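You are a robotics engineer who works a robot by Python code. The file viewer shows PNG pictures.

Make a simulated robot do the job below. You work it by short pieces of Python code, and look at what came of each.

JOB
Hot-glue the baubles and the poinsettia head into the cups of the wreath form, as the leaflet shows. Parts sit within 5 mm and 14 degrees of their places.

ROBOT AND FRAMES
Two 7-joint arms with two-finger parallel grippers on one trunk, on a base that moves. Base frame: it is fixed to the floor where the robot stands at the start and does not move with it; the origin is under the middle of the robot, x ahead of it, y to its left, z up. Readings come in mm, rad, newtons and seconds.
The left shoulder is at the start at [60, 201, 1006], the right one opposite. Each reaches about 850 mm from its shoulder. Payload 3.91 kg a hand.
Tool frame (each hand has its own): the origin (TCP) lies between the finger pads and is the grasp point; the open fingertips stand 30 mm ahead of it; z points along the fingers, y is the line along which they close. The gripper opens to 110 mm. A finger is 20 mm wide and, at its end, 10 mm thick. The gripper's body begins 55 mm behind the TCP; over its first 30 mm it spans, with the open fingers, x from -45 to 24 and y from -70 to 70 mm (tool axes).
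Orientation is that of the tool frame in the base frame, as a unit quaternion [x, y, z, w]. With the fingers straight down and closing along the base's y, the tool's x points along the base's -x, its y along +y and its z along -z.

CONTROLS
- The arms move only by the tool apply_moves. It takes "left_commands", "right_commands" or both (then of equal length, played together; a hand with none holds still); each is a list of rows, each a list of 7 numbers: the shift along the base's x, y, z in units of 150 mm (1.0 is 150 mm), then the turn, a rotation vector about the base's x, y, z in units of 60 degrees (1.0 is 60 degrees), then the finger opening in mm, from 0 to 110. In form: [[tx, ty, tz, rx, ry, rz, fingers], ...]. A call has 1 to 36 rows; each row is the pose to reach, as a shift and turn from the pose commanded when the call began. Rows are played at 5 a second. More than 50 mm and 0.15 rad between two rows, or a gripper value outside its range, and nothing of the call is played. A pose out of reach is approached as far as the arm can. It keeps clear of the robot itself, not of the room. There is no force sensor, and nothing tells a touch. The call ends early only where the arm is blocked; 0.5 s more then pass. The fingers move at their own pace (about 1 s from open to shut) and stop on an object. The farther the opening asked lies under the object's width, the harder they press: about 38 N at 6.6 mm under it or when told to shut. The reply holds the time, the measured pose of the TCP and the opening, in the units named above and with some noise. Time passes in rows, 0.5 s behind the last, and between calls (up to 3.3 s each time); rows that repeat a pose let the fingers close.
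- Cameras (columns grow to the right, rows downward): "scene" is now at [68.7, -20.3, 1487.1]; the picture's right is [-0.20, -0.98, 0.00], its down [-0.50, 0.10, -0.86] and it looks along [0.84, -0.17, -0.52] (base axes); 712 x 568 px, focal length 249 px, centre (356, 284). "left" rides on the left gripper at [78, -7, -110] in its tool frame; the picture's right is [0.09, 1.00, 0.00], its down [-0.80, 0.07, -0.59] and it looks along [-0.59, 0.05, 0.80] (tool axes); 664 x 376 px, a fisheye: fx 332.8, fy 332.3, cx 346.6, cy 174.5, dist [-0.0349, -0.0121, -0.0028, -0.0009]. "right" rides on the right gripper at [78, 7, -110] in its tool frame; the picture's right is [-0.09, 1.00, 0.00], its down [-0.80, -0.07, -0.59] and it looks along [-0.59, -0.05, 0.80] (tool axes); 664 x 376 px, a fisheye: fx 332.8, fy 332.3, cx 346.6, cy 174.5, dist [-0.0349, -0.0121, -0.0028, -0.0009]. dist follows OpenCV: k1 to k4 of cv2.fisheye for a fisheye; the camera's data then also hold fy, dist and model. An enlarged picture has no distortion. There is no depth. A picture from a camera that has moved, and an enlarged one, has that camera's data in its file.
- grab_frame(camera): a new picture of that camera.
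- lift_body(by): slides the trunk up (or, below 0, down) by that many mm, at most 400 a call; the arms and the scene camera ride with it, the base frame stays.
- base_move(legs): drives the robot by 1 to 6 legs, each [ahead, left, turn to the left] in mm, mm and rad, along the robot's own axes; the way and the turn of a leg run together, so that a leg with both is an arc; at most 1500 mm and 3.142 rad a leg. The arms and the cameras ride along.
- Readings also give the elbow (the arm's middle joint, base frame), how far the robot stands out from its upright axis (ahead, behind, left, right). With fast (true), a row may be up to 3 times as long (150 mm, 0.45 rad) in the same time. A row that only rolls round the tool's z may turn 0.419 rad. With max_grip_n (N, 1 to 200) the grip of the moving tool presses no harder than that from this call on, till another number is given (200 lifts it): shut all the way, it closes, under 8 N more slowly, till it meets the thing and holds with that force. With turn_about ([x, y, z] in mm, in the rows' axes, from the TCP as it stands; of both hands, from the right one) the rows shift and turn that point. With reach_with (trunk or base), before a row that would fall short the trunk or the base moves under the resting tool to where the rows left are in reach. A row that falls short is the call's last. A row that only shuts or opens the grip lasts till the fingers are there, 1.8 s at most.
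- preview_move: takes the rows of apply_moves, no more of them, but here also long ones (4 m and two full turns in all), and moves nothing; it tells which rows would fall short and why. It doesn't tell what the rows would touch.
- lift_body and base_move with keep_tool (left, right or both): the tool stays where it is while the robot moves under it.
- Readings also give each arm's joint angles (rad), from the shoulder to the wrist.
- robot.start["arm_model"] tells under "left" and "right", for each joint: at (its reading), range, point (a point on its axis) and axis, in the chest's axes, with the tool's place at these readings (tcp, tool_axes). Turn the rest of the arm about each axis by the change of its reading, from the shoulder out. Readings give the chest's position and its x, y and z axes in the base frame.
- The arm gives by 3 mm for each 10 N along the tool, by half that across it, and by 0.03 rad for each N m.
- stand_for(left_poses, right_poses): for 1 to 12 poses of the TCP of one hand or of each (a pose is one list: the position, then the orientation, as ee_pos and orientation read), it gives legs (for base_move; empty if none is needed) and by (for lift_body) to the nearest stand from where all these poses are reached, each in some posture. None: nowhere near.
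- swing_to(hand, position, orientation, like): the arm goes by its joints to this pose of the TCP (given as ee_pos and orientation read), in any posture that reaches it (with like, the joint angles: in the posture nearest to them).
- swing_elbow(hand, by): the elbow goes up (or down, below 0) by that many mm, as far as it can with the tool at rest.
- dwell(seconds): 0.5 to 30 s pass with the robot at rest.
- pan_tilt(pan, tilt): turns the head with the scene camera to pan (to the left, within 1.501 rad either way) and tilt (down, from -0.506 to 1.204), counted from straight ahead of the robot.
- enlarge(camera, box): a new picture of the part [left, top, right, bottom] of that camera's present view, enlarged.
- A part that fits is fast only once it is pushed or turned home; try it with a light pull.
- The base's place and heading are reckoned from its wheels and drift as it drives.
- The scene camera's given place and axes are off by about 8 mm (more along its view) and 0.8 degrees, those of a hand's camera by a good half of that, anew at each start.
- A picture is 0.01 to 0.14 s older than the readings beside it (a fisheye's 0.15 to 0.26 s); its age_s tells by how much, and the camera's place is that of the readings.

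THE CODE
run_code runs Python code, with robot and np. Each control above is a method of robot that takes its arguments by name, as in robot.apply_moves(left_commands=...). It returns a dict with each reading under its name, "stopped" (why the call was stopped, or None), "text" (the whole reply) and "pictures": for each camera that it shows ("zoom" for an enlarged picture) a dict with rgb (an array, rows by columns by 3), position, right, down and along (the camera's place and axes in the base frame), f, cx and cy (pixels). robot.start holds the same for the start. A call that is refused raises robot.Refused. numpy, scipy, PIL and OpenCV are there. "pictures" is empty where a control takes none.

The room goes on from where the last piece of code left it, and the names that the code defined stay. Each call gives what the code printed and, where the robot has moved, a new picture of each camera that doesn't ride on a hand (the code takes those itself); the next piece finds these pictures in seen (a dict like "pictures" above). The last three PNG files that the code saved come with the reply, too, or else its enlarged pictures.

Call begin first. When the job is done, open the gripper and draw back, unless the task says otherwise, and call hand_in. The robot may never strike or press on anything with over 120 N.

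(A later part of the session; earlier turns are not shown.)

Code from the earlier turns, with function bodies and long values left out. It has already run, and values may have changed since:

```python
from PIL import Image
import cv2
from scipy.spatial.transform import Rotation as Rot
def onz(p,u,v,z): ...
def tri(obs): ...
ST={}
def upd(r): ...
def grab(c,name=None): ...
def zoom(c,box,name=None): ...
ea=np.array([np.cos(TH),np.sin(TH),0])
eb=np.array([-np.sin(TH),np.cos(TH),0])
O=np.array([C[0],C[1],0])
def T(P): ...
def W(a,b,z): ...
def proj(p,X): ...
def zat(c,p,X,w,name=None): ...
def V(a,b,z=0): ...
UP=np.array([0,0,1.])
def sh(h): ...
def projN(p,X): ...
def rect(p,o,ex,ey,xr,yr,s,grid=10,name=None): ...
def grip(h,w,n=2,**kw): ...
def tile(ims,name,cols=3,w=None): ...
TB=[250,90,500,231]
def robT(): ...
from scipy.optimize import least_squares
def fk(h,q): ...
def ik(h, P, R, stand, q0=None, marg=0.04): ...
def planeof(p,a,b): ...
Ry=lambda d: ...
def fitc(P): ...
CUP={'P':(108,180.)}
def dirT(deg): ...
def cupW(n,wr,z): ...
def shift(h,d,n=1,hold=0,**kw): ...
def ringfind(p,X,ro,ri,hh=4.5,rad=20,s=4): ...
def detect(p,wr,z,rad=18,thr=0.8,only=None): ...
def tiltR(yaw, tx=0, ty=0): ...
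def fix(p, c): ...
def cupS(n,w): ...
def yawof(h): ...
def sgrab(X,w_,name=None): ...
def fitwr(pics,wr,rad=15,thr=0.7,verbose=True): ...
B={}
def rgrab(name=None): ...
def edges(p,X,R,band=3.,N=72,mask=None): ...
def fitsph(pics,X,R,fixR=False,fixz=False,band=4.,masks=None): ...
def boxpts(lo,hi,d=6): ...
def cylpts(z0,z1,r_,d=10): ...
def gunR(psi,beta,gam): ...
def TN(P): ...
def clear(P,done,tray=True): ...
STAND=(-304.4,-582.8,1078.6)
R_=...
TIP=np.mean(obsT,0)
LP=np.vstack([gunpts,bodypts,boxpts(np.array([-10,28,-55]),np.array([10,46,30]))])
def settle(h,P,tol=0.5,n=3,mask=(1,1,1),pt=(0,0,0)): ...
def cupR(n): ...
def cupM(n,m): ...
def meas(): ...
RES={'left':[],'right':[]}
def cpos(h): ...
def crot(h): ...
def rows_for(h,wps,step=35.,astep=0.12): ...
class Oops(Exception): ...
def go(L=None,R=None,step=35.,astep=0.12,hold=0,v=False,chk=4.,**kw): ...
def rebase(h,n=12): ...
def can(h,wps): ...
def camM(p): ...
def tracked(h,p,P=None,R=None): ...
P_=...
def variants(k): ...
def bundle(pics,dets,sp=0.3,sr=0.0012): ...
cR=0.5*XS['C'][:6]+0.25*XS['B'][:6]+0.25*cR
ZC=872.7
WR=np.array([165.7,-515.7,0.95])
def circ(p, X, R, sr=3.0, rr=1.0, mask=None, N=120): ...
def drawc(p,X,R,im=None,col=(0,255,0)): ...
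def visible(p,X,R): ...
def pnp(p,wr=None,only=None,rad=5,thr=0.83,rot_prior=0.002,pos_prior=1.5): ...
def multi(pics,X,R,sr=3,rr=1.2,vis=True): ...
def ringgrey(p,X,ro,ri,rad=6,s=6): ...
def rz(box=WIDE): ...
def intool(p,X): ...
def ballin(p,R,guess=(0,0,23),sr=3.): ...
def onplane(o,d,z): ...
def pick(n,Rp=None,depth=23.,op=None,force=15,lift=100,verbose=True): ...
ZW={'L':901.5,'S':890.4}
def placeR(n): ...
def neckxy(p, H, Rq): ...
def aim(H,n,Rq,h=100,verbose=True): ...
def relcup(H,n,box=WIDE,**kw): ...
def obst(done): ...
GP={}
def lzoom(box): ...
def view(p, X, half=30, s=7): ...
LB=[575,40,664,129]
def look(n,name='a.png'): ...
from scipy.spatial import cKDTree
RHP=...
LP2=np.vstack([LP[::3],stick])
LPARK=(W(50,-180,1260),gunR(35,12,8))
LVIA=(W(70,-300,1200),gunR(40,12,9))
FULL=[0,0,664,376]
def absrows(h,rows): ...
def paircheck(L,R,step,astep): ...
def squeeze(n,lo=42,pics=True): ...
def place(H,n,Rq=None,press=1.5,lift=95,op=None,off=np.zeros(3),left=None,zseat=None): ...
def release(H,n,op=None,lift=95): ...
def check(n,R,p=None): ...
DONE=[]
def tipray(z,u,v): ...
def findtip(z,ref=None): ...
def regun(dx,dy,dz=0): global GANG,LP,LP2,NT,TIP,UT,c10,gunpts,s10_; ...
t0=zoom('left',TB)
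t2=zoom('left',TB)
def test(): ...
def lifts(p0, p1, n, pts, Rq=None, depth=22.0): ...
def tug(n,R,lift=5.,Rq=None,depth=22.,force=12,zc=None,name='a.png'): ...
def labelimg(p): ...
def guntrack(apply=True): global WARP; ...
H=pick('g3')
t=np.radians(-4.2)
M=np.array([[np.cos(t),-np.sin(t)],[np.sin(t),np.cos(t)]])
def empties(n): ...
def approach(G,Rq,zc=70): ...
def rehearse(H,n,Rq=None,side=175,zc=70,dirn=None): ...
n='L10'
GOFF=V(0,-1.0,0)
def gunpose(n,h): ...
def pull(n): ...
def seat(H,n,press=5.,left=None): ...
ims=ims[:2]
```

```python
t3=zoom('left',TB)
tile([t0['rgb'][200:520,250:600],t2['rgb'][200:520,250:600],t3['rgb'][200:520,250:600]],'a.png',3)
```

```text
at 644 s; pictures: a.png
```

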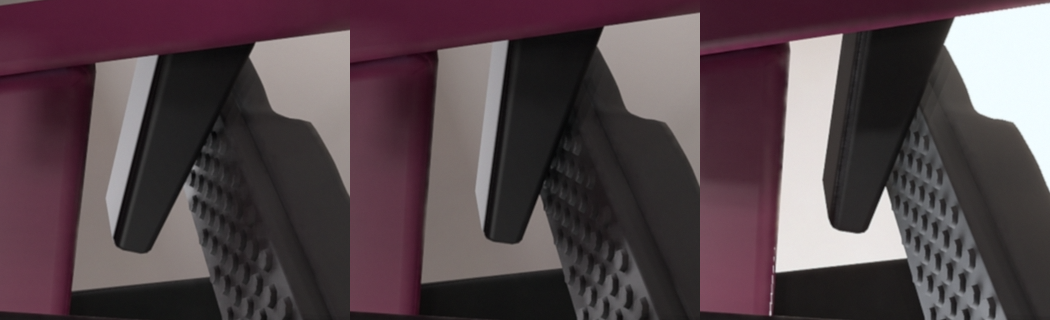

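```python
P_,R_=gunpose(n,0)
Lw=[(P_+UP*14,R_,None,14),(P_+UP*45+eb*30,R_,None,48),(P_+UP*100+eb*140,R_,None,48),LVIA,LPARK]
print([round(clear(a+b.apply(LP),['L1','L4'],False)[0]) for a,b in absrows('left',rows_for('left',Lw,48,0.14)[0])[:5]])
seat(H,n,left=Lw)
upd(robot.dwell(seconds=15))
ims.append(cv2.resize(release(H,n),(420,420)))
guntrack();sh('left')
ims.append(cv2.resize(sgrab(W(130,-430,870),190)['rgb'],(526,420)))
tile(ims,'a.png',3)
```

```text
[28, 31, 49, 62, 48]
Traceback (most recent call last):
  File "code96", line 5, in <module>
    seat(H,n,left=Lw)
    ~~~~^^^^^^^^^^^^^
  File "code93", line 24, in seat
    go(L=Lw,R=R_,step=48,astep=0.14,hold=0,chk=5)
    ~~^^^^^^^^^^^^^^^^^^^^^^^^^^^^^^^^^^^^^^^^^^^
  File "code64", line 30, in go
    if bad: raise Oops(str(bad))
            ^^^^^^^^^^^^^^^^^^^^
Oops: ('left', array([-4.249,  4.134,  2.2  ,  0.002, -0.   ,  0.004]), None, '')
at 647 s; pictures: scene
```

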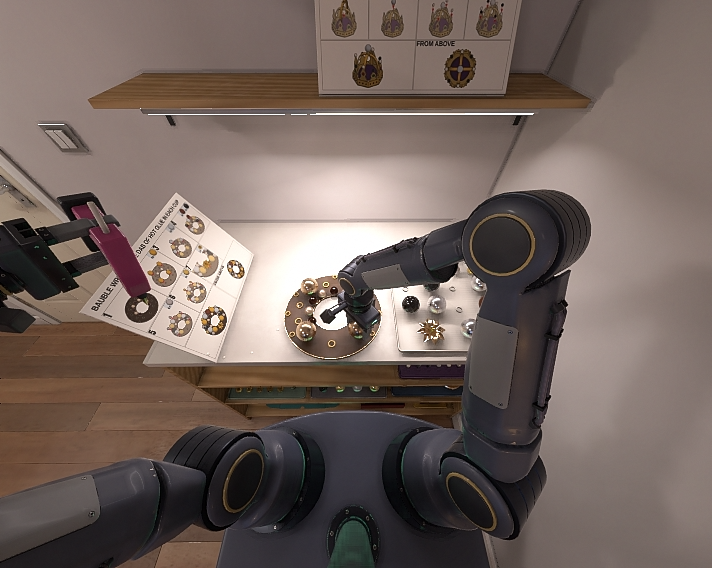

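```python
def seat2(H,n,press=5.):
    G,Rq,R=H['Gs'],H['Rq'],H['R']
    e,k_,p,q=relcup(H,n,FULL,only=empties(n))
    print('  low',e.round(1),k_,'t',ST['time_s'])
    if k_>=2 and 0.6<np.hypot(e[0],e[1])<3: G=G-V(e[0],e[1])*0.7
    go(R=[(G+UP*6.5,Rq),(G,Rq,None,3.3),(G-UP*press,Rq,None,2.5)],hold=0,chk=press+8)
    ts=ST['time_s'];lag=RES['right'][-1][2]
    e,k_,p,q=relcup(H,n,FULL,only=empties(n));b,sc=ballin(rz(),R,H['b'],sr=3)
    print('  seated t',ts,'lag',round(lag,1),'centre z',round(e[2]+R+4,1),e[:2].round(1),k_,'slip',(b-H['b']).round(1))
    H.update(Gs=G,lag=lag,zc=e[2]+R+4,slip=b-H['b'])
seat2(H,n)
upd(robot.dwell(seconds=15))
ims.append(cv2.resize(release(H,n),(420,420)))
guntrack();sh('left')
ims.append(cv2.resize(sgrab(W(130,-430,870),190)['rgb'],(526,420)))
tile(ims,'a.png',3)
```

```text
low [  0.8  -4.4 879.8] 2 t 647.5
  seated t 648.8 lag 8.4 centre z 905.1 [ 0.2 -1.3] 2 slip [-0.1  0.2 -0.9]
  released, moved [ 2.3  1.4 -5.7]
  check L10 off [-2.2 -4.4  7.5] on plane [-0.8 -6.5] cups 6 score 0.43
  gun tip [ 69.4 109.6   6.2] turn 4.3 cc 0.913 was [ 69.2 109.8   6.2]
left t 667.2 T [  50.  -172.8 1260.2] grip 56.4 elbowT [-349. -253. 1376.] j [-0.162, -0.321, -0.913, 1.768, -2.238, -1.269, 2.644]
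at 667 s; pictures: scene, a.png
```

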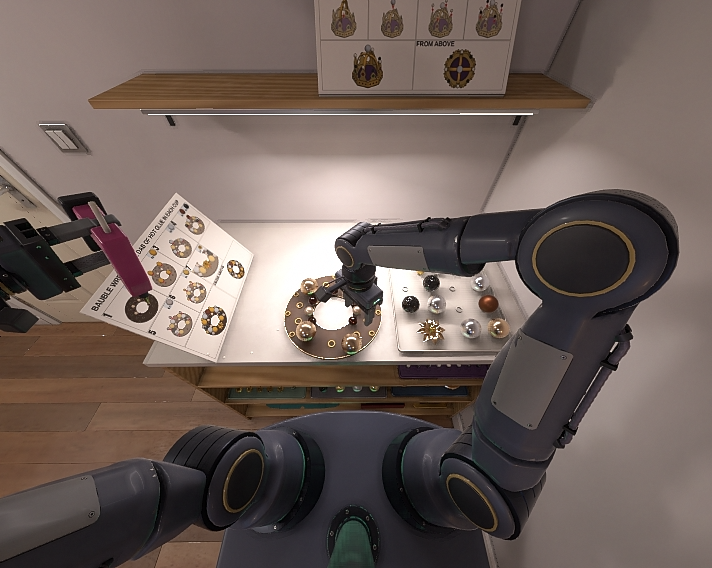

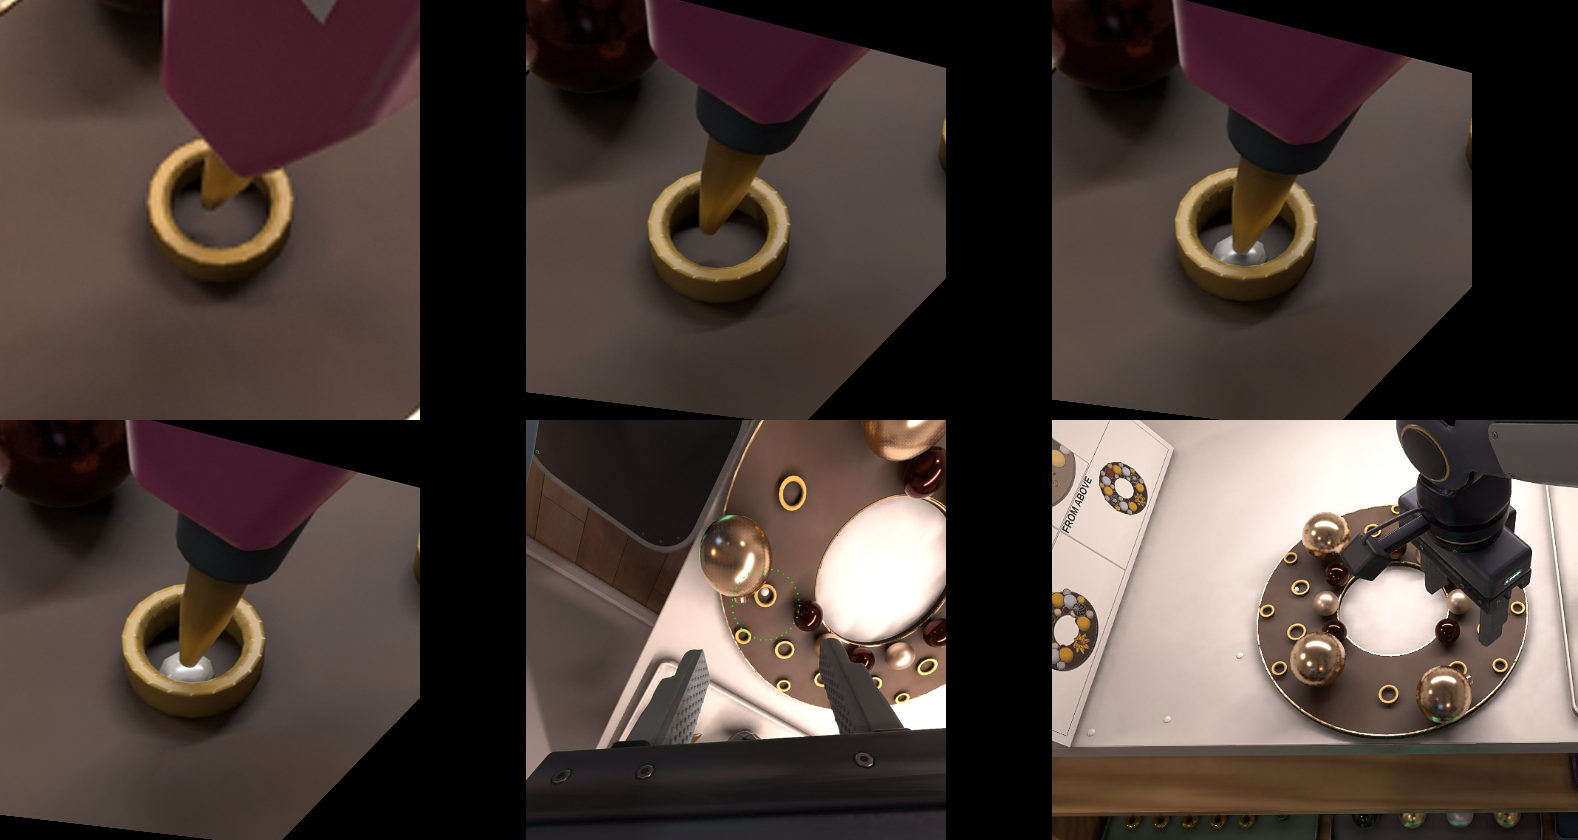

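```python
DONE.remove('L10')
a=sgrab(W(50,-560,890),70);p=rz(FULL);p2=rz()
tile([a,p2['rgb'][:568]],'a.png',2)
print(np.array(RES['right'][-12:]).round(1)[:,:3].T, np.array(RES['left'][-5:]).round(1)[:,:3].T,ST['chest position'],robT())
```

```text
[[-0.8 -0.3 -1.1  0.9  0.3 -0.8 -1.3  0.2  1.4 -2.  -1.6  0.7]
 [ 0.1 -0.1  1.2  0.1  0.2  0.9  0.8 -1.1  0.2  1.5  1.1 -1.7]
 [-0.3  0.   1.1 -0.3 -0.3  1.3  2.9  2.5 -0.6  8.4  3.5  0.5]] [[ 1.8  0.2 -0.1 -0.4 -4.2]
 [ 1.4  1.1  0.6  0.9  4.1]
 [-1.3  0.3  1.2  0.   2.2]] [502.4, -578.0, 1079.3] (array([-304.4, -582.7]), np.float64(-0.002))
at 667 s; pictures: a.png
```

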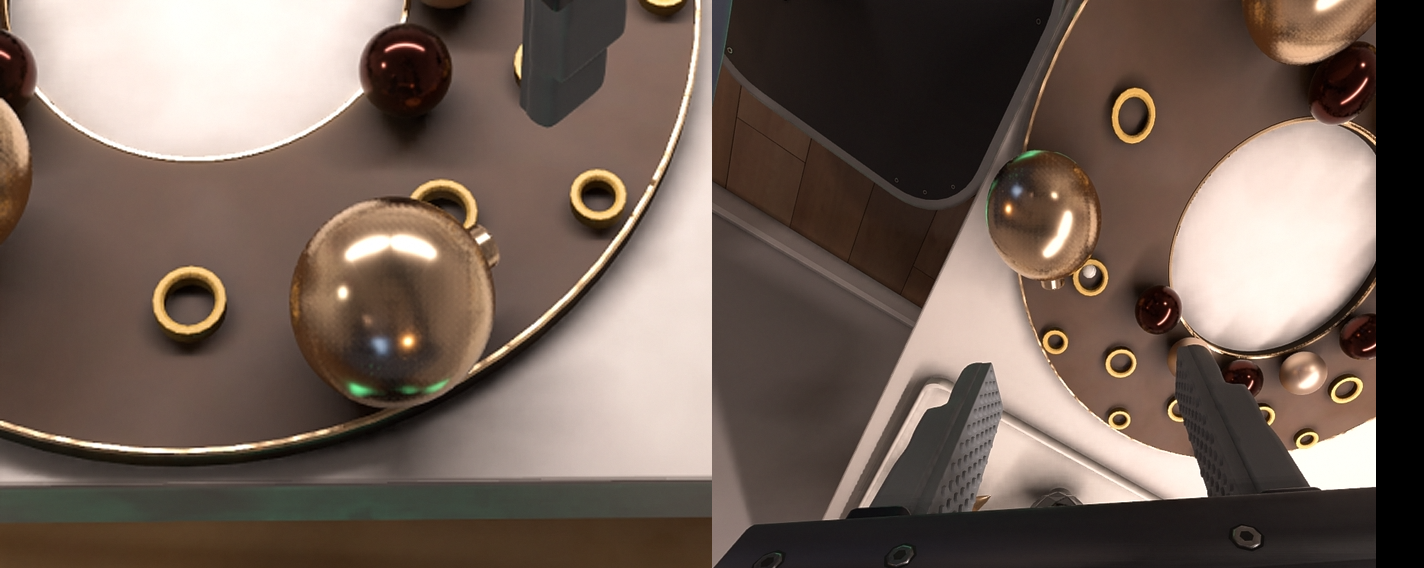

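```python
WRold=WR.copy()
vs=[]
for P_,o_ in [((110,-600,1010),(140,0,0)),((110,-600,1000),(190,0,0)),((70,-570,985),(250,0,-15)),((30,-540,990),(290,0,-20))]:
    wp=[(W(*P_),tiltR(*o_),80)]
    if can('right',wp): go(R=wp,hold=2); vs.append((rz(FULL),rz()))
WR=fitwr([v[0] for v in vs]+[v[1] for v in vs],WR,rad=8,thr=0.8);print('was',WRold)
X=onz(a,393,302,895);print(T(X))
pv=[pnp(v[1],only=empties(''))[0] for v in vs]
for it in range(2): X,Rs_,e=multi(pv,X,27.6,sr=4,vis=False)
print(T(X).round(1),Rs_.round(1),e.round(1));Xl=X
tile([view(p,X,45,5) for p in pv],'a.png',4,w=330)
```

```text
wreath [ 165.81 -515.7     1.13] n 72 rms 0.78
was [ 165.7  -515.7     0.95]
[  46.4988339  -576.44831579  895.        ]
[  44.9 -575.3  894.1] [27.9 28.  27.8 27.7] [0.2 0.2 0.2 0.6]
at 674 s; pictures: scene, a.png
```

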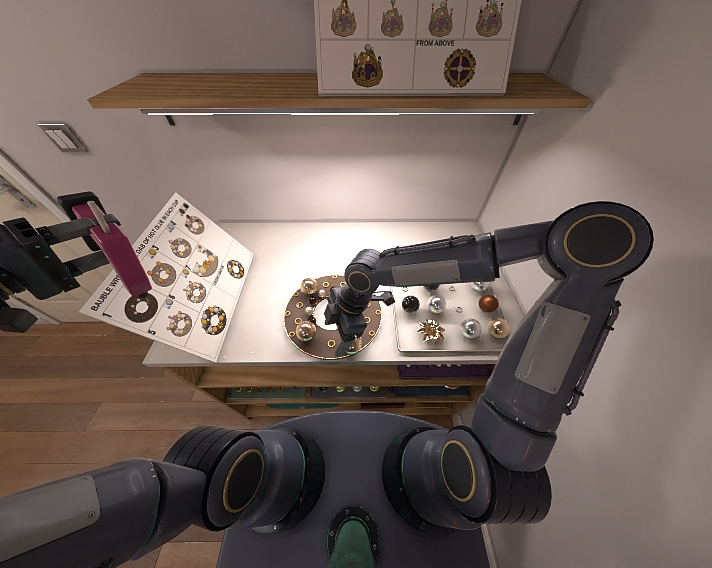

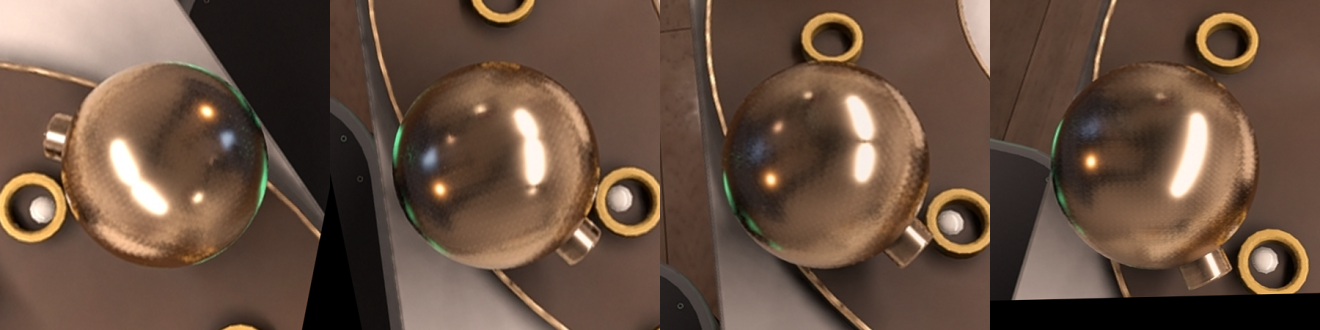

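```python
def viewray(p,X,u,v,half,N):
    d=X-p['position'];d/=np.linalg.norm(d);ex=np.cross(d,UP);ex/=np.linalg.norm(ex);ey=np.cross(ex,d)
    Q=X+ex*(u/N*2-1)*half+ey*(1-v/N*2)*half; return (p,*proj(p,Q))
Xn,e=tri([viewray(p,Xl,u,v,45,330) for p,(u,v) in zip(pv,[(50,135),(258,252),(256,253),(217,276)])])
nd=Xn-Xl;print(T(O+nd).round(1),np.linalg.norm(nd).round(1),e);nd/=np.linalg.norm(nd)
az=np.degrees(np.arctan2(nd@eb,nd@ea));al=np.degrees(np.arccos(-nd[2]));print(az,al)
for ty in (0,-15,-25,-45):
    Rg_=tiltR(az%360,0,ty);print(ty,T(O+Rg_.apply([0,0,1])).round(2),ik('right',Xl-Rg_.apply([0,0,22]),Rg_,STAND))
    Rg_=tiltR((az+180)%360,0,ty);print(ty,T(O+Rg_.apply([0,0,1])).round(2),ik('right',Xl-Rg_.apply([0,0,22]),Rg_,STAND,q0=[0,0.6,0.3,1.7,-0.5,1,1]))
```

```text
[ 21.3 -25.9  -6.8] 34.2 [1.0, 1.2, 0.6, 1.4]
-50.54724913075422 78.53045531002064
0 [ 0.  0. -1.] (0.0, array([-0.15,  0.85,  0.61,  1.97, -0.95,  0.95, -0.85]), array([   4., -826., 1303.]), array([  45., -575., 1121.]))
0 [ 0.  0. -1.] (0.0, array([-0.56,  0.74,  0.08,  1.97, -0.52,  0.72,  1.95]), array([ -54., -756., 1356.]), array([  45., -575., 1121.]))
-15 [-0.16  0.2  -0.97] (0.0, array([ 0.09,  0.88,  0.73,  1.94, -0.79,  0.89, -1.11]), array([  13., -879., 1274.]), array([  82., -621., 1113.]))
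-15 [ 0.16 -0.2  -0.97] (0.0, array([-0.78,  0.8 ,  0.  ,  1.97, -0.74,  0.81,  2.27]), array([ -73., -705., 1359.]), array([   8., -530., 1113.]))
-25 [-0.27  0.33 -0.91] (0.0, array([ 0.24,  0.94,  0.81,  1.91, -0.69,  0.9 , -1.26]), array([  20., -913., 1243.]), array([ 106., -649., 1100.]))
-25 [ 0.27 -0.33 -0.91] (0.0, array([-0.88,  0.87, -0.01,  1.95, -0.85,  0.91,  2.44]), array([ -81., -673., 1352.]), array([ -16., -501., 1100.]))
-45 [-0.45  0.55 -0.71] (0.0, array([ 0.47,  1.13,  0.93,  1.81, -0.52,  1.  , -1.53]), array([  26., -964., 1167.]), array([ 147., -699., 1055.]))
-45 [ 0.45 -0.55 -0.71] (0.0, array([-1.05,  1.05, -0.04,  1.88, -0.97,  1.15,  2.67]), array([-101., -602., 1324.]), array([ -57., -451., 1055.]))
at 674 s; pictures: none, as the robot has not moved
```

```python
Rg_=tiltR(az%360,0,32)
print(T(O+Rg_.apply([0,0,1])).round(2),ik('right',Xl-Rg_.apply([0,0,20]),Rg_,STAND),clear(Xl-Rg_.apply([0,0,20])+Rg_.apply(RHP[RHP[:,2]<-20]),['L1','L4'],False))
ax=Rg_.apply([0,0,1]);G=Xl-ax*20
if can('right',[(G-ax*70,Rg_),(G,Rg_)]):
    go(R=[(G-ax*70+UP*10,Rg_,72)],hold=1)
    go(R=[(G-ax*30,Rg_,None,20),(G,Rg_,None,10)],hold=2,v=True)
    p=rz();b,sc=ballin(p,27.6,(0,0,20),sr=4);print(b,sc)
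    Image.fromarray(drawc(p,p['P']+p['R'].apply(b),27.6)).save('a.png')
```

```text
[ 0.34 -0.41 -0.85] (0.0, array([-0.66,  0.96,  0.33,  1.93, -1.14,  1.21, -0.45]), array([ -26., -690., 1318.]), array([ -31., -483., 1085.])) (np.float64(23.780328140874794), np.float64(265.98436147099204))
right t 678.4 T [  37.8 -567.   912.1] grip 71.7 elbowT [ -11. -704. 1310.] j [-0.59, 0.986, 0.417, 1.941, -1.182, 1.265, -0.419]
[ 1.67698405 -0.33561114 18.34341792] 0.7427955757813722
at 678 s; pictures: scene, a.png
```

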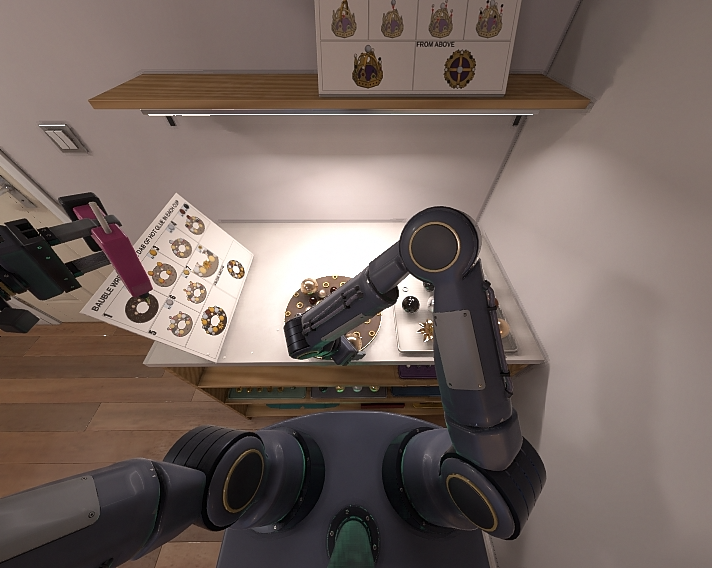

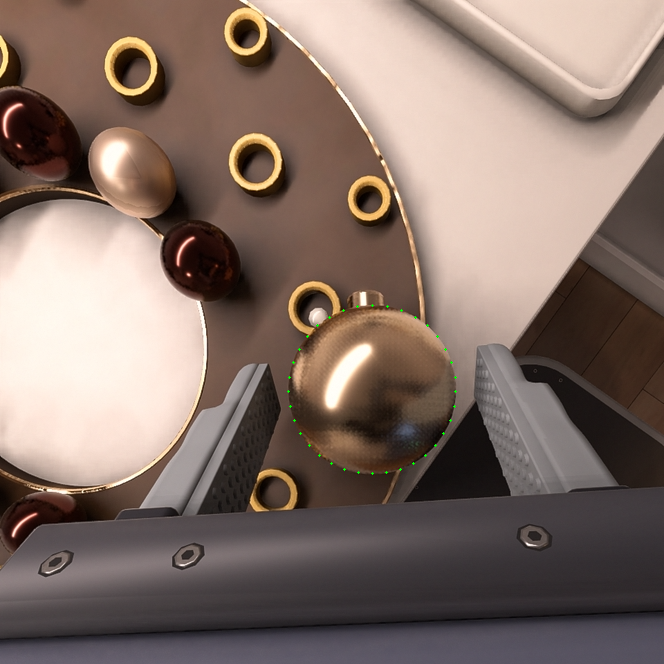

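```python
print(grip('right',0,1,max_grip_n=15))
go(R=[(G+UP*12,Rg_,None,6),(G+UP*90,Rg_,None,25)],hold=1)
nt=Rg_.inv().apply(nd);print(nt)
Rs2=tiltR(270,0,-np.degrees(np.arctan2(nt[0],nt[2])))
go(R=[(W(85,-630,1010),Rs2)],hold=2,v=True)
p=rz();b,sc=ballin(p,27.6,(1,0,19),sr=3);print(b,sc)
Xb=p['P']+p['R'].apply(b);z=fix(zat('right',grab('right'),Xb-UP*20,130),cR);z=fix(tracked('right',z,p['P'],p['R']),cR)
_=rect(z,Xb,p['R'].apply([0,1,0]),UP,(-35,35),(-45,25),10,grid=5,name='a.png')
s=sgrab(Xb,50,'b.png')
```

```text
54.8
[0.72574016 0.         0.68796891]
right t 685.6 T [  86.1 -630.7 1009.3] grip 54.8 elbowT [  -89. -1000.  1284.] j [0.7, 0.646, 1.007, 2.054, -0.129, 0.621, -1.292]
[ 2.52852776  0.04204394 18.43371486] 0.7682646419846371
at 686 s; pictures: scene, a.png, b.png
```

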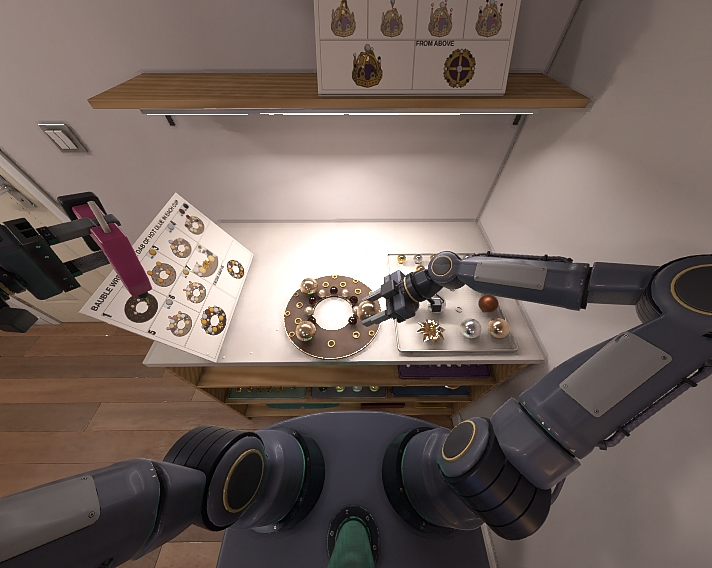

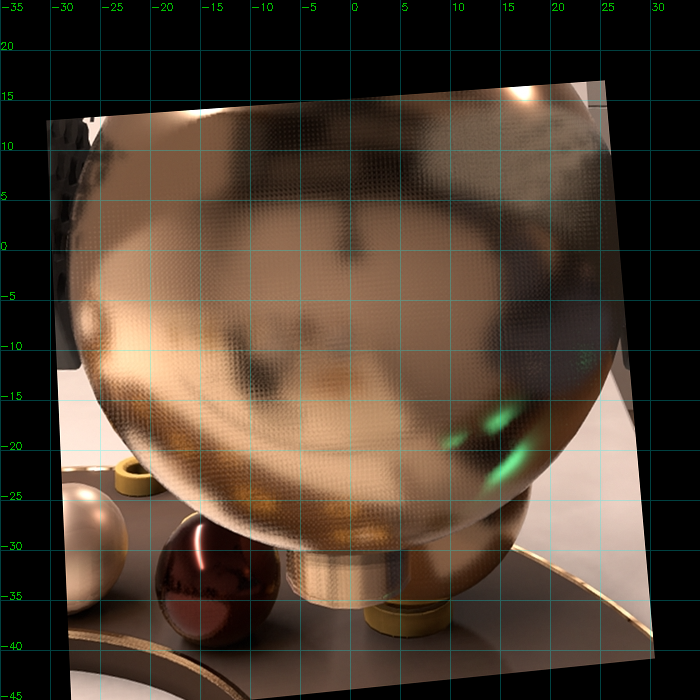

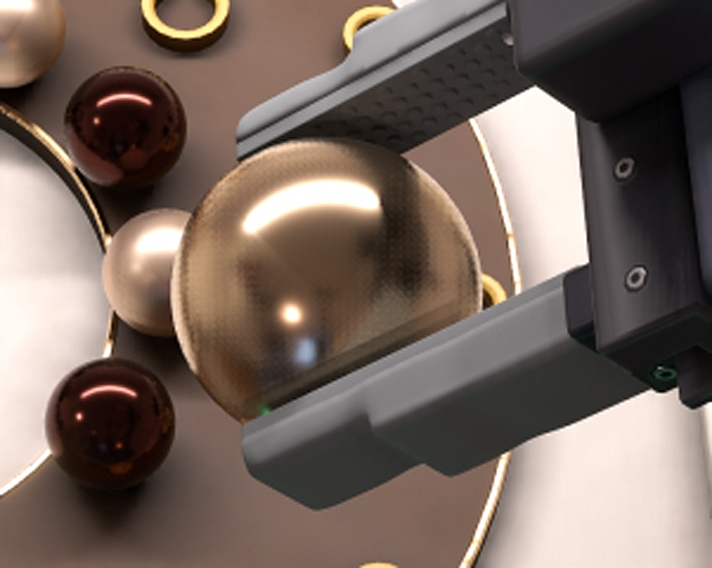

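```python
Hl=dict(b=b,R=27.6)
Rt=Rot.from_rotvec(eb*np.radians(38))*Rs2
print(T(O+Rt.apply(nt)).round(2))
wp=[(W(120,-600,1090),Rt)]
if can('right',wp):
    go(R=wp,hold=2,v=True);p=rz();Xb=p['P']+p['R'].apply(b)
    s=sgrab(Xb,55);d,R2,sc,D=circ(s,Xb,27.6,sr=6,rr=1.);Xs=s['position']+d*D;print(R2,sc,T(O+Xs-Xb).round(1))
    v_=view(s,Xs,45,9)
    def vp(Q):
        d=Xs-s['position'];d/=np.linalg.norm(d);ex=np.cross(d,UP);ex/=np.linalg.norm(ex);ey=np.cross(ex,d);r_=Q-s['position'];r_=r_/(r_@d)*D
        return (int(round((r_@ex+45)*9)),int(round((45-r_@ey)*9)))
    nw=p['R'].apply(nt);e1=p['R'].apply([0,1,0]);e2=np.cross(nw,e1)
    for t in np.linspace(0,6.28,24): cv2.circle(v_,vp(Xs+nw*34+6.1*(np.cos(t)*e1+np.sin(t)*e2)),1,(0,255,0),-1)
    Image.fromarray(v_).save('a.png')
```

```text
[-0.62  0.   -0.79]
right t 687.4 T [ 119.4 -599.7 1090.8] grip 54.8 elbowT [ -23. -954. 1271.] j [0.396, 0.792, 0.89, 1.541, 0.089, 1.285, -0.827]
28.0 0.6357734607266711 [ 2.  -0.4  1.6]
at 687 s; pictures: scene, a.png
```

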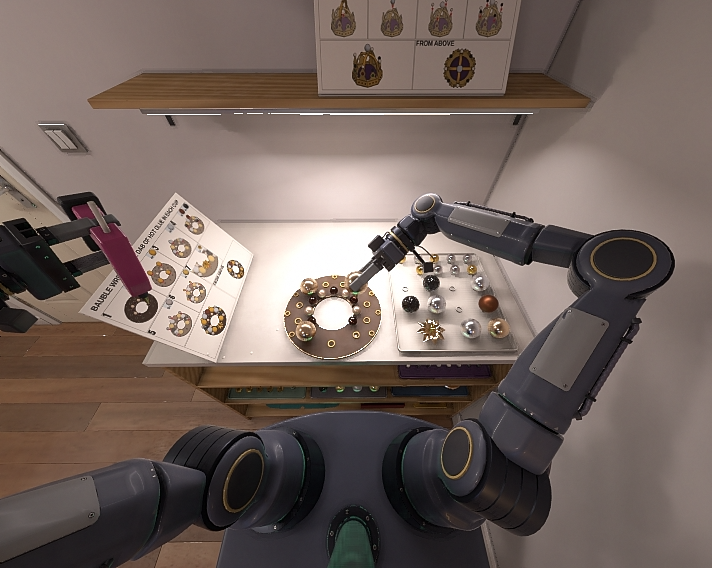

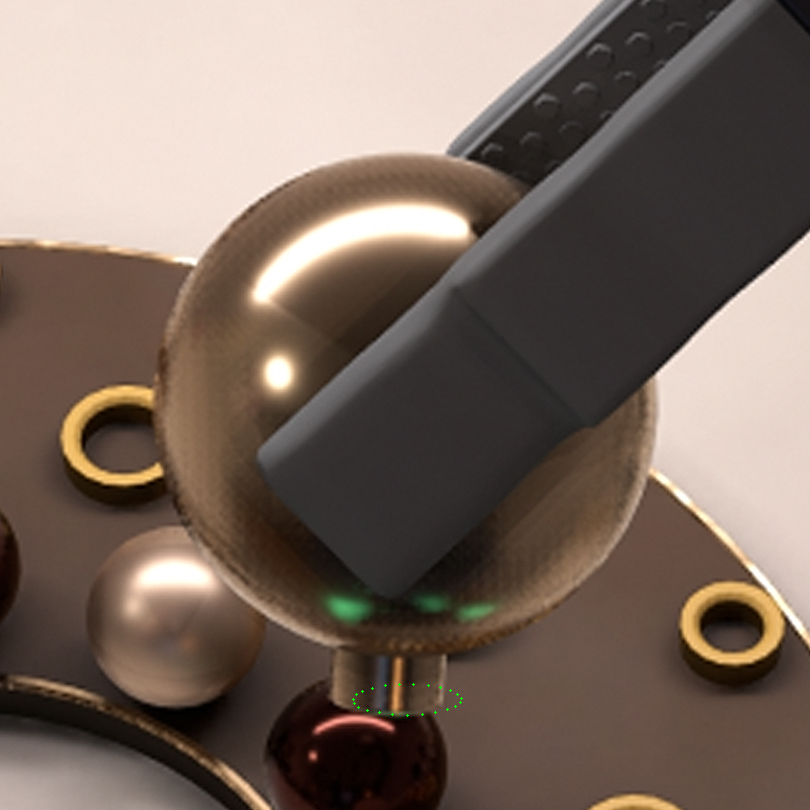

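```python
a0=np.radians(43.0);nt=np.array([np.sin(a0),0,np.cos(a0)]);Rs2=tiltR(270,0,-43)
def polar(p,wr,r0,r1,z,s=8,dth=1.):
    th=np.radians(np.arange(0,360,dth));rs=np.arange(r0,r1,1/s)
    X=W(wr[0],wr[1],z)+rs[None,:,None]*(np.cos(th)[:,None,None]*ea+np.sin(th)[:,None,None]*eb)
    u,v=projN(p,X);front=((X-p['position'])@p['along'])>10;u[~front]=-9
    return cv2.remap(p['rgb'],u.astype(np.float32),v.astype(np.float32),cv2.INTER_LINEAR),th,rs,(u>0)&(u<663)&(v>0)&(v<663)
ims=[]
for v in vs[:3]:
    q,k_=pnp(v[0],only=empties(''));print(k_)
    ims+=[polar(q,WR,140,160,867,dth=0.5)[0],polar(q,WR,50,70,867,dth=0.5)[0]]
tile(ims,'a.png',6)
```

```text
10
6
7
at 687 s; pictures: a.png
```

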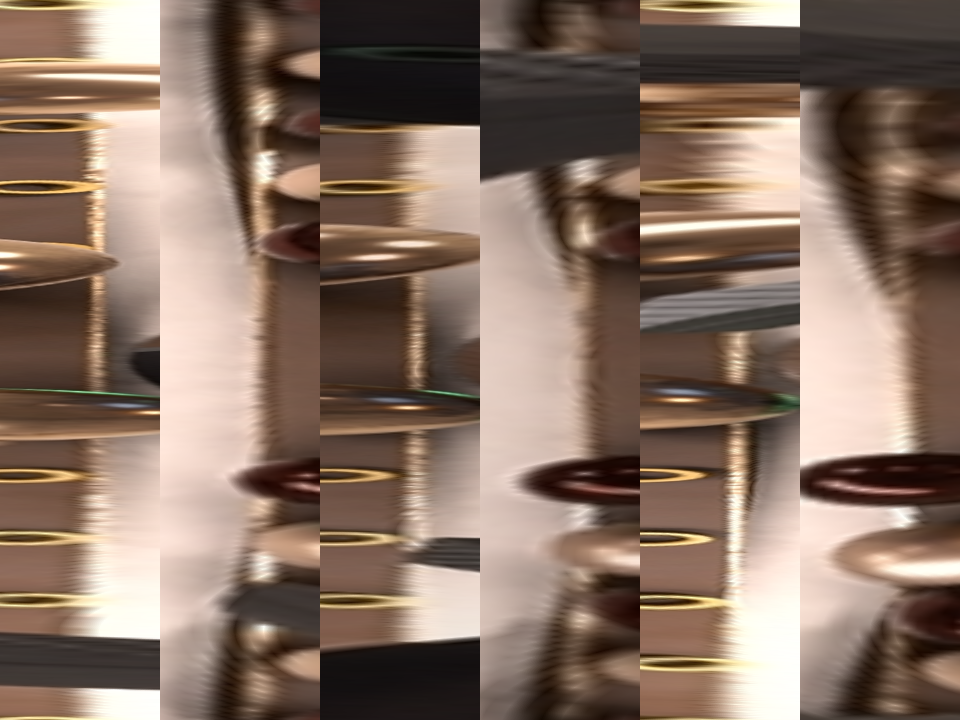

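```python
def pnp(p,wr=None,only=None,rad=5,thr=0.83,maxang=62,rot_prior=0.0012,pos_prior=(2.5,2.5,0.9),verbose=False):
    wr=WR if wr is None else wr
    ang=lambda n:np.degrees(np.arccos((p['position'][2]-ZC)/np.linalg.norm(cupW(n,wr,ZC)-p['position'])))
    only=[n for n in (only if only is not None else CUP) if ang(n)<maxang]
    d=detect(p,wr,ZC,rad=rad,thr=thr,only=only) if only else {}
    if verbose: print('    ',{n:(round(ang(n)),round(v[1],2),T(O+v[2]-cupW(n,wr,ZC))[:2].round(1).tolist()) for n,v in d.items()})
    if not d: return p,0
    M=camM(p)
    def mk(x): return fix(p,np.r_[M.T@x[:3],x[3:]])
    def f(x):
        q=mk(x); return np.r_[np.concatenate([(proj(q,cupW(n,wr,ZC))-v[0]) for n,v in d.items()])/0.4,x[:3]/np.array(pos_prior),x[3:]/rot_prior]
    s_=least_squares(f,np.zeros(6),x_scale=[1,1,1,.003,.003,.003],loss='soft_l1',f_scale=2.)
    return mk(s_.x),len(d)
n='L10';Hl['Rp']=Rs2
G=cupW(n,WR,902.)-Rs2.apply(Hl['b'])
print(clear(G+Rs2.apply(RHP[RHP[:,2]<-20]),['L1','L4'],True), [k for k in B])
for k in ('g1','g2','g3'): B.pop(k,None)
go(R=[(G+UP*80,Rs2)],hold=1);go(R=[(G+UP*35,Rs2,None,22),(G+UP*10,Rs2,None,12)],hold=3,v=True)
p=rz();q,k_=pnp(p,only=empties(''),maxang=80,thr=0.75,verbose=True)
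Xb=p['P']+p['R'].apply(Hl['b']);print(T(O+Xb-cupW(n,WR,0)).round(1),T(O+q['position']-p['position']).round(1),k_)
z=fix(tracked('right',zat('right',grab('right'),Xb-UP*35,90),p['P'],p['R']),cR)
tile([p,z],'a.png',2,w=560)
```

```text
(np.float64(37.48617808991483), np.float64(390.94795578532353)) ['g1', 'k1', 'g2', 's1', 'k2', 's2', 'g3', 'c1', 's3', 'g4', 'y1', 'w1', 'y2', 'w2', 'w3', 'y3', 'w4', 'w5', 'y4']
right t 690.9 T [  84.4 -601.   926.8] grip 54.8 elbowT [ -26. -970. 1257.] j [0.476, 0.815, 0.752, 2.077, -0.326, 0.389, -1.185]
     {'L9': (55, 0.86, [-1.0, -0.3]), 'S9': (48, 0.91, [-1.0, -0.2])}
[  0.3  -1.4 911.5] [ 1.   0.3 -0. ] 2
at 691 s; pictures: scene, a.png
```

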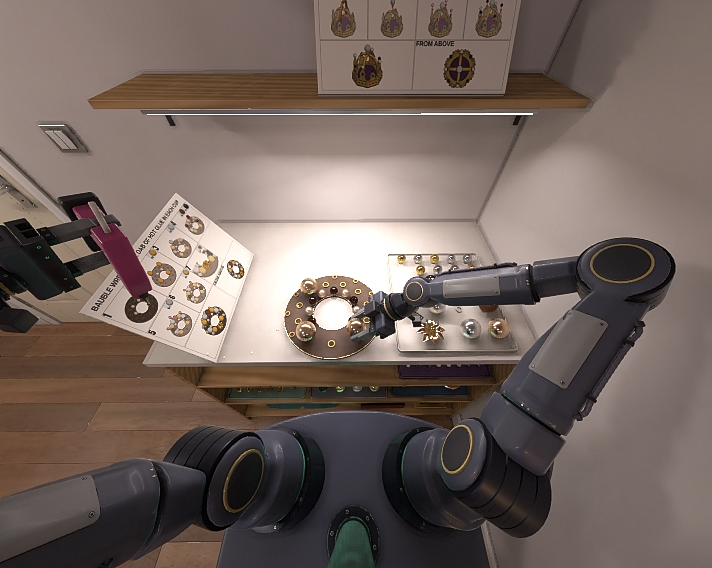

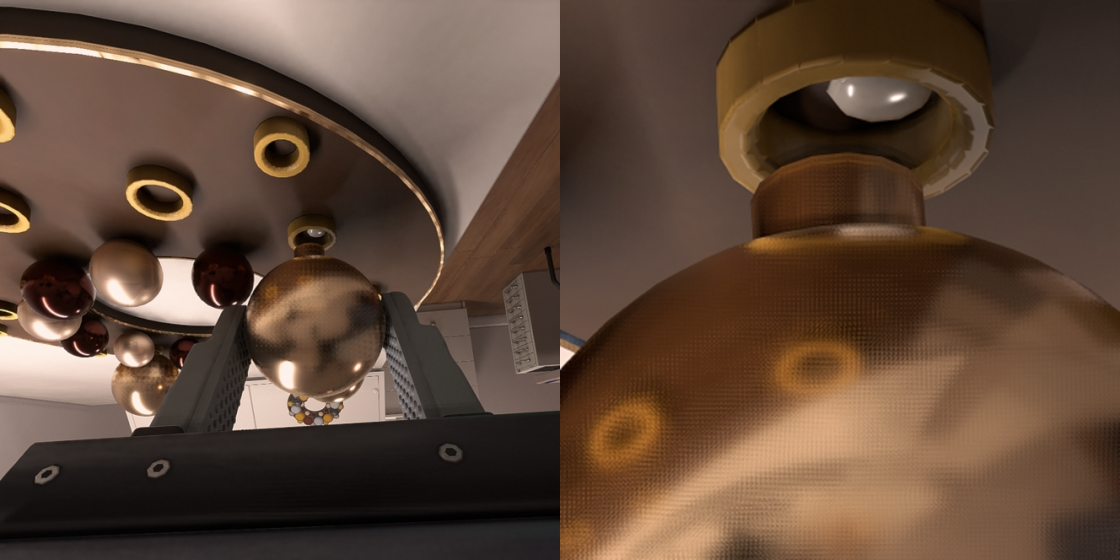

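```python
G=G+V(-1.4,1.0)
ims=[]
for h in (6,2.5,-1):
    go(R=[(G+UP*h,Rs2,None,2.5)],hold=2,chk=9);print(h,RES['right'][-1][:3].round(1))
    ims.append(zat('right',grab('right'),Xb-UP*35,90))
tile(ims,'a.png',3,w=400)
```

```text
6 [ 0.2 -0.5 -1.2]
2.5 [-0.  -1.5  0.3]
-1 [-0.1 -1.6  3.3]
at 694 s; pictures: scene, a.png
```

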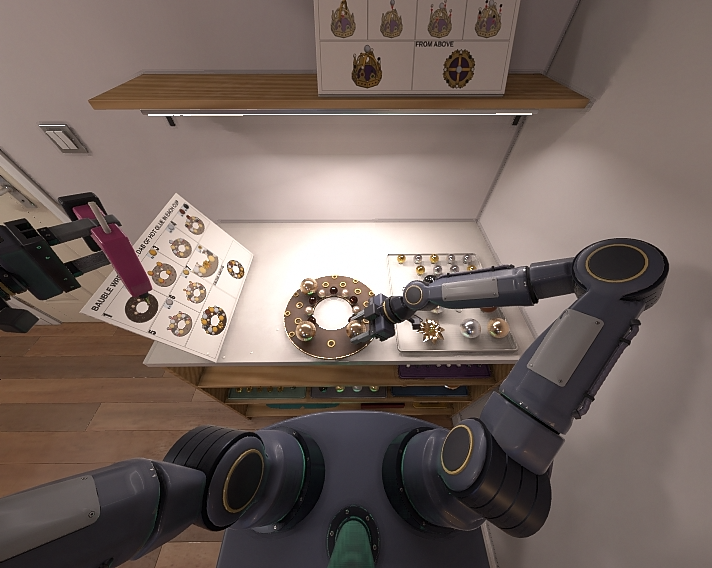

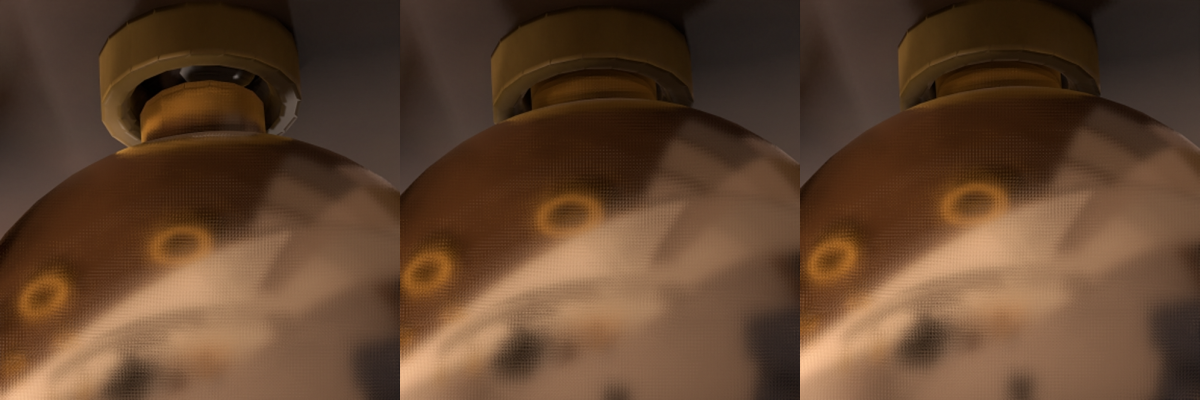

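```python
go(R=[(G+UP*1.2,Rs2)],hold=1,chk=9);grip('right',68,2)
im0=zat('right',grab('right'),Xb-UP*35,90)
ax=Rs2.apply([0,0,1])
go(R=[(G-ax*20,Rs2,None,8),(G-ax*60+UP*40,Rs2,None,25)])
Rq=placeR('L10')
go(R=[(cupW('L10',WR,1030),tiltR(200)),(cupW('L10',WR,1020),Rq)],hold=1)
B['tmp']=[cupW('L10',WR,902.),27.6]
H=pick('tmp',Rp=Rq,depth=22.,op=66,lift=100);del B['tmp']
p=H['p'];d=detect(p,WR,ZC,rad=5,thr=0.72);print(T(O+d['L10'][2]-neckxy(p,H,Rq)).round(1))
tile([im0]+H['ims'],'a.png',4,w=330)
```

```text
tmp hover [  90.2 -589.3  902. ] moved [ 6.5 -0.6] R 26.5 score 0.69
Traceback (most recent call last):
  File "code107", line 9, in <module>
    H=pick('tmp',Rp=Rq,depth=22.,op=66,lift=100);del B['tmp']
  File "code70", line 11, in pick
    assert np.linalg.norm(X2-X)<6.5 and sc>0.5
           ^^^^^^^^^^^^^^^^^^^^^^^^^^^^^^^^^^^
AssertionError
at 703 s; pictures: scene, 883_zoom.png, 887_zoom.png
```

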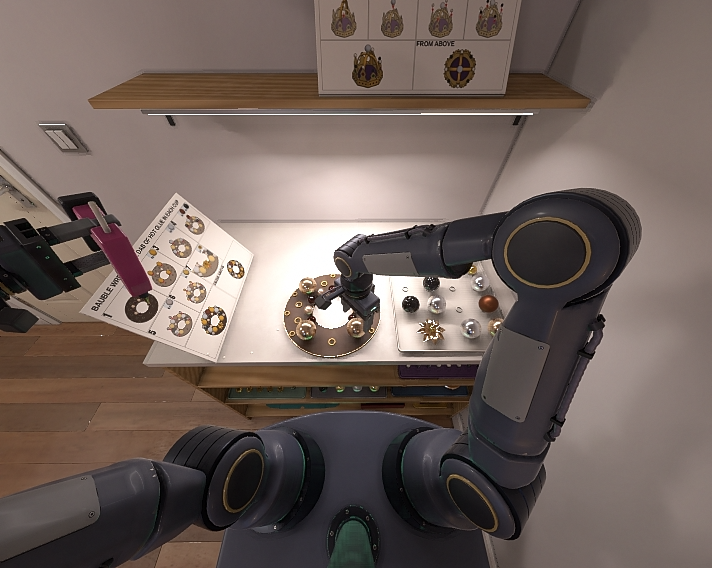

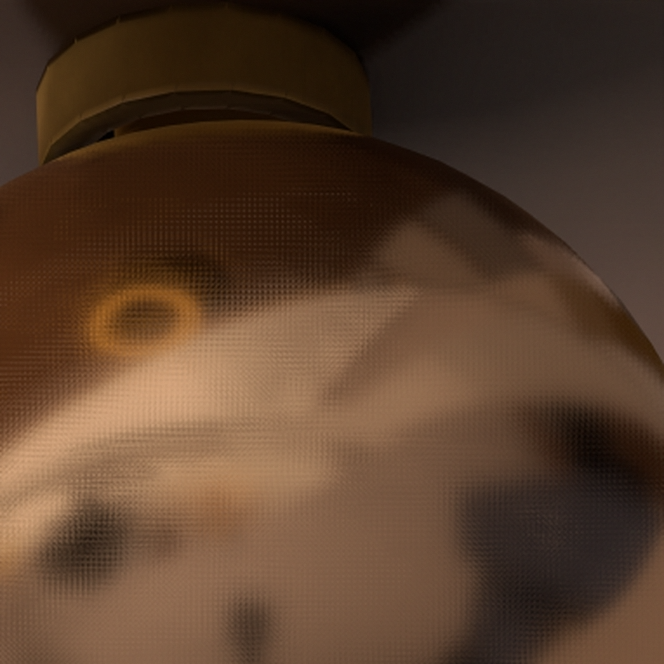

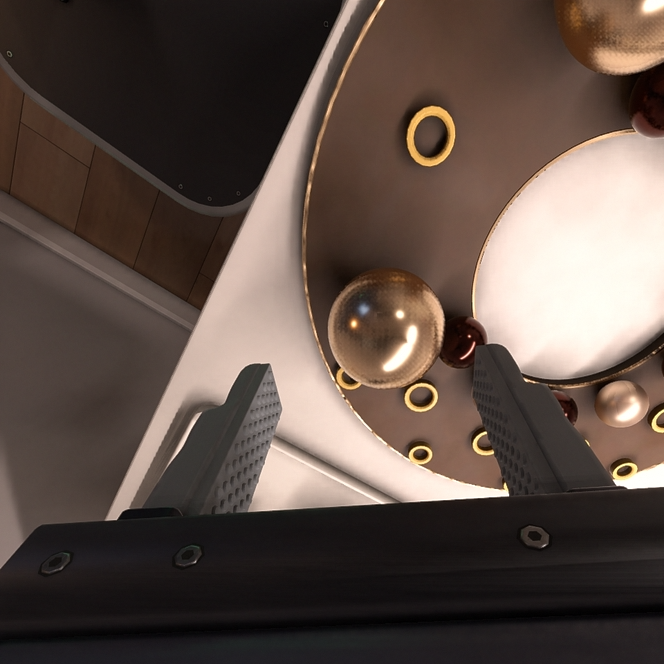

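```python
B.pop('tmp',None)
def survey(rad=12,poses=((190,-570,1060,170),(240,-520,1050,200))):
    global WR
    ps=[]
    for a_,b_,z_,y_ in poses:
        go(R=[(W(a_,b_,z_),tiltR(y_))],hold=3);ps+=[rz(),rz([60,0,620,317])]
    old=WR.copy();WR=fitwr(ps,WR,rad=rad,thr=0.82);print('  shift',(WR-old).round(2));return ps
go(R=[(cpos('right')+UP*40,None)])
ps=survey()
tile([ps[1],ps[3]],'a.png',2,w=500)
```

```text
wreath [ 171.36 -513.32    2.77] n 47 rms 0.2
  shift [5.54 2.38 1.64]
at 708 s; pictures: scene, a.png
```

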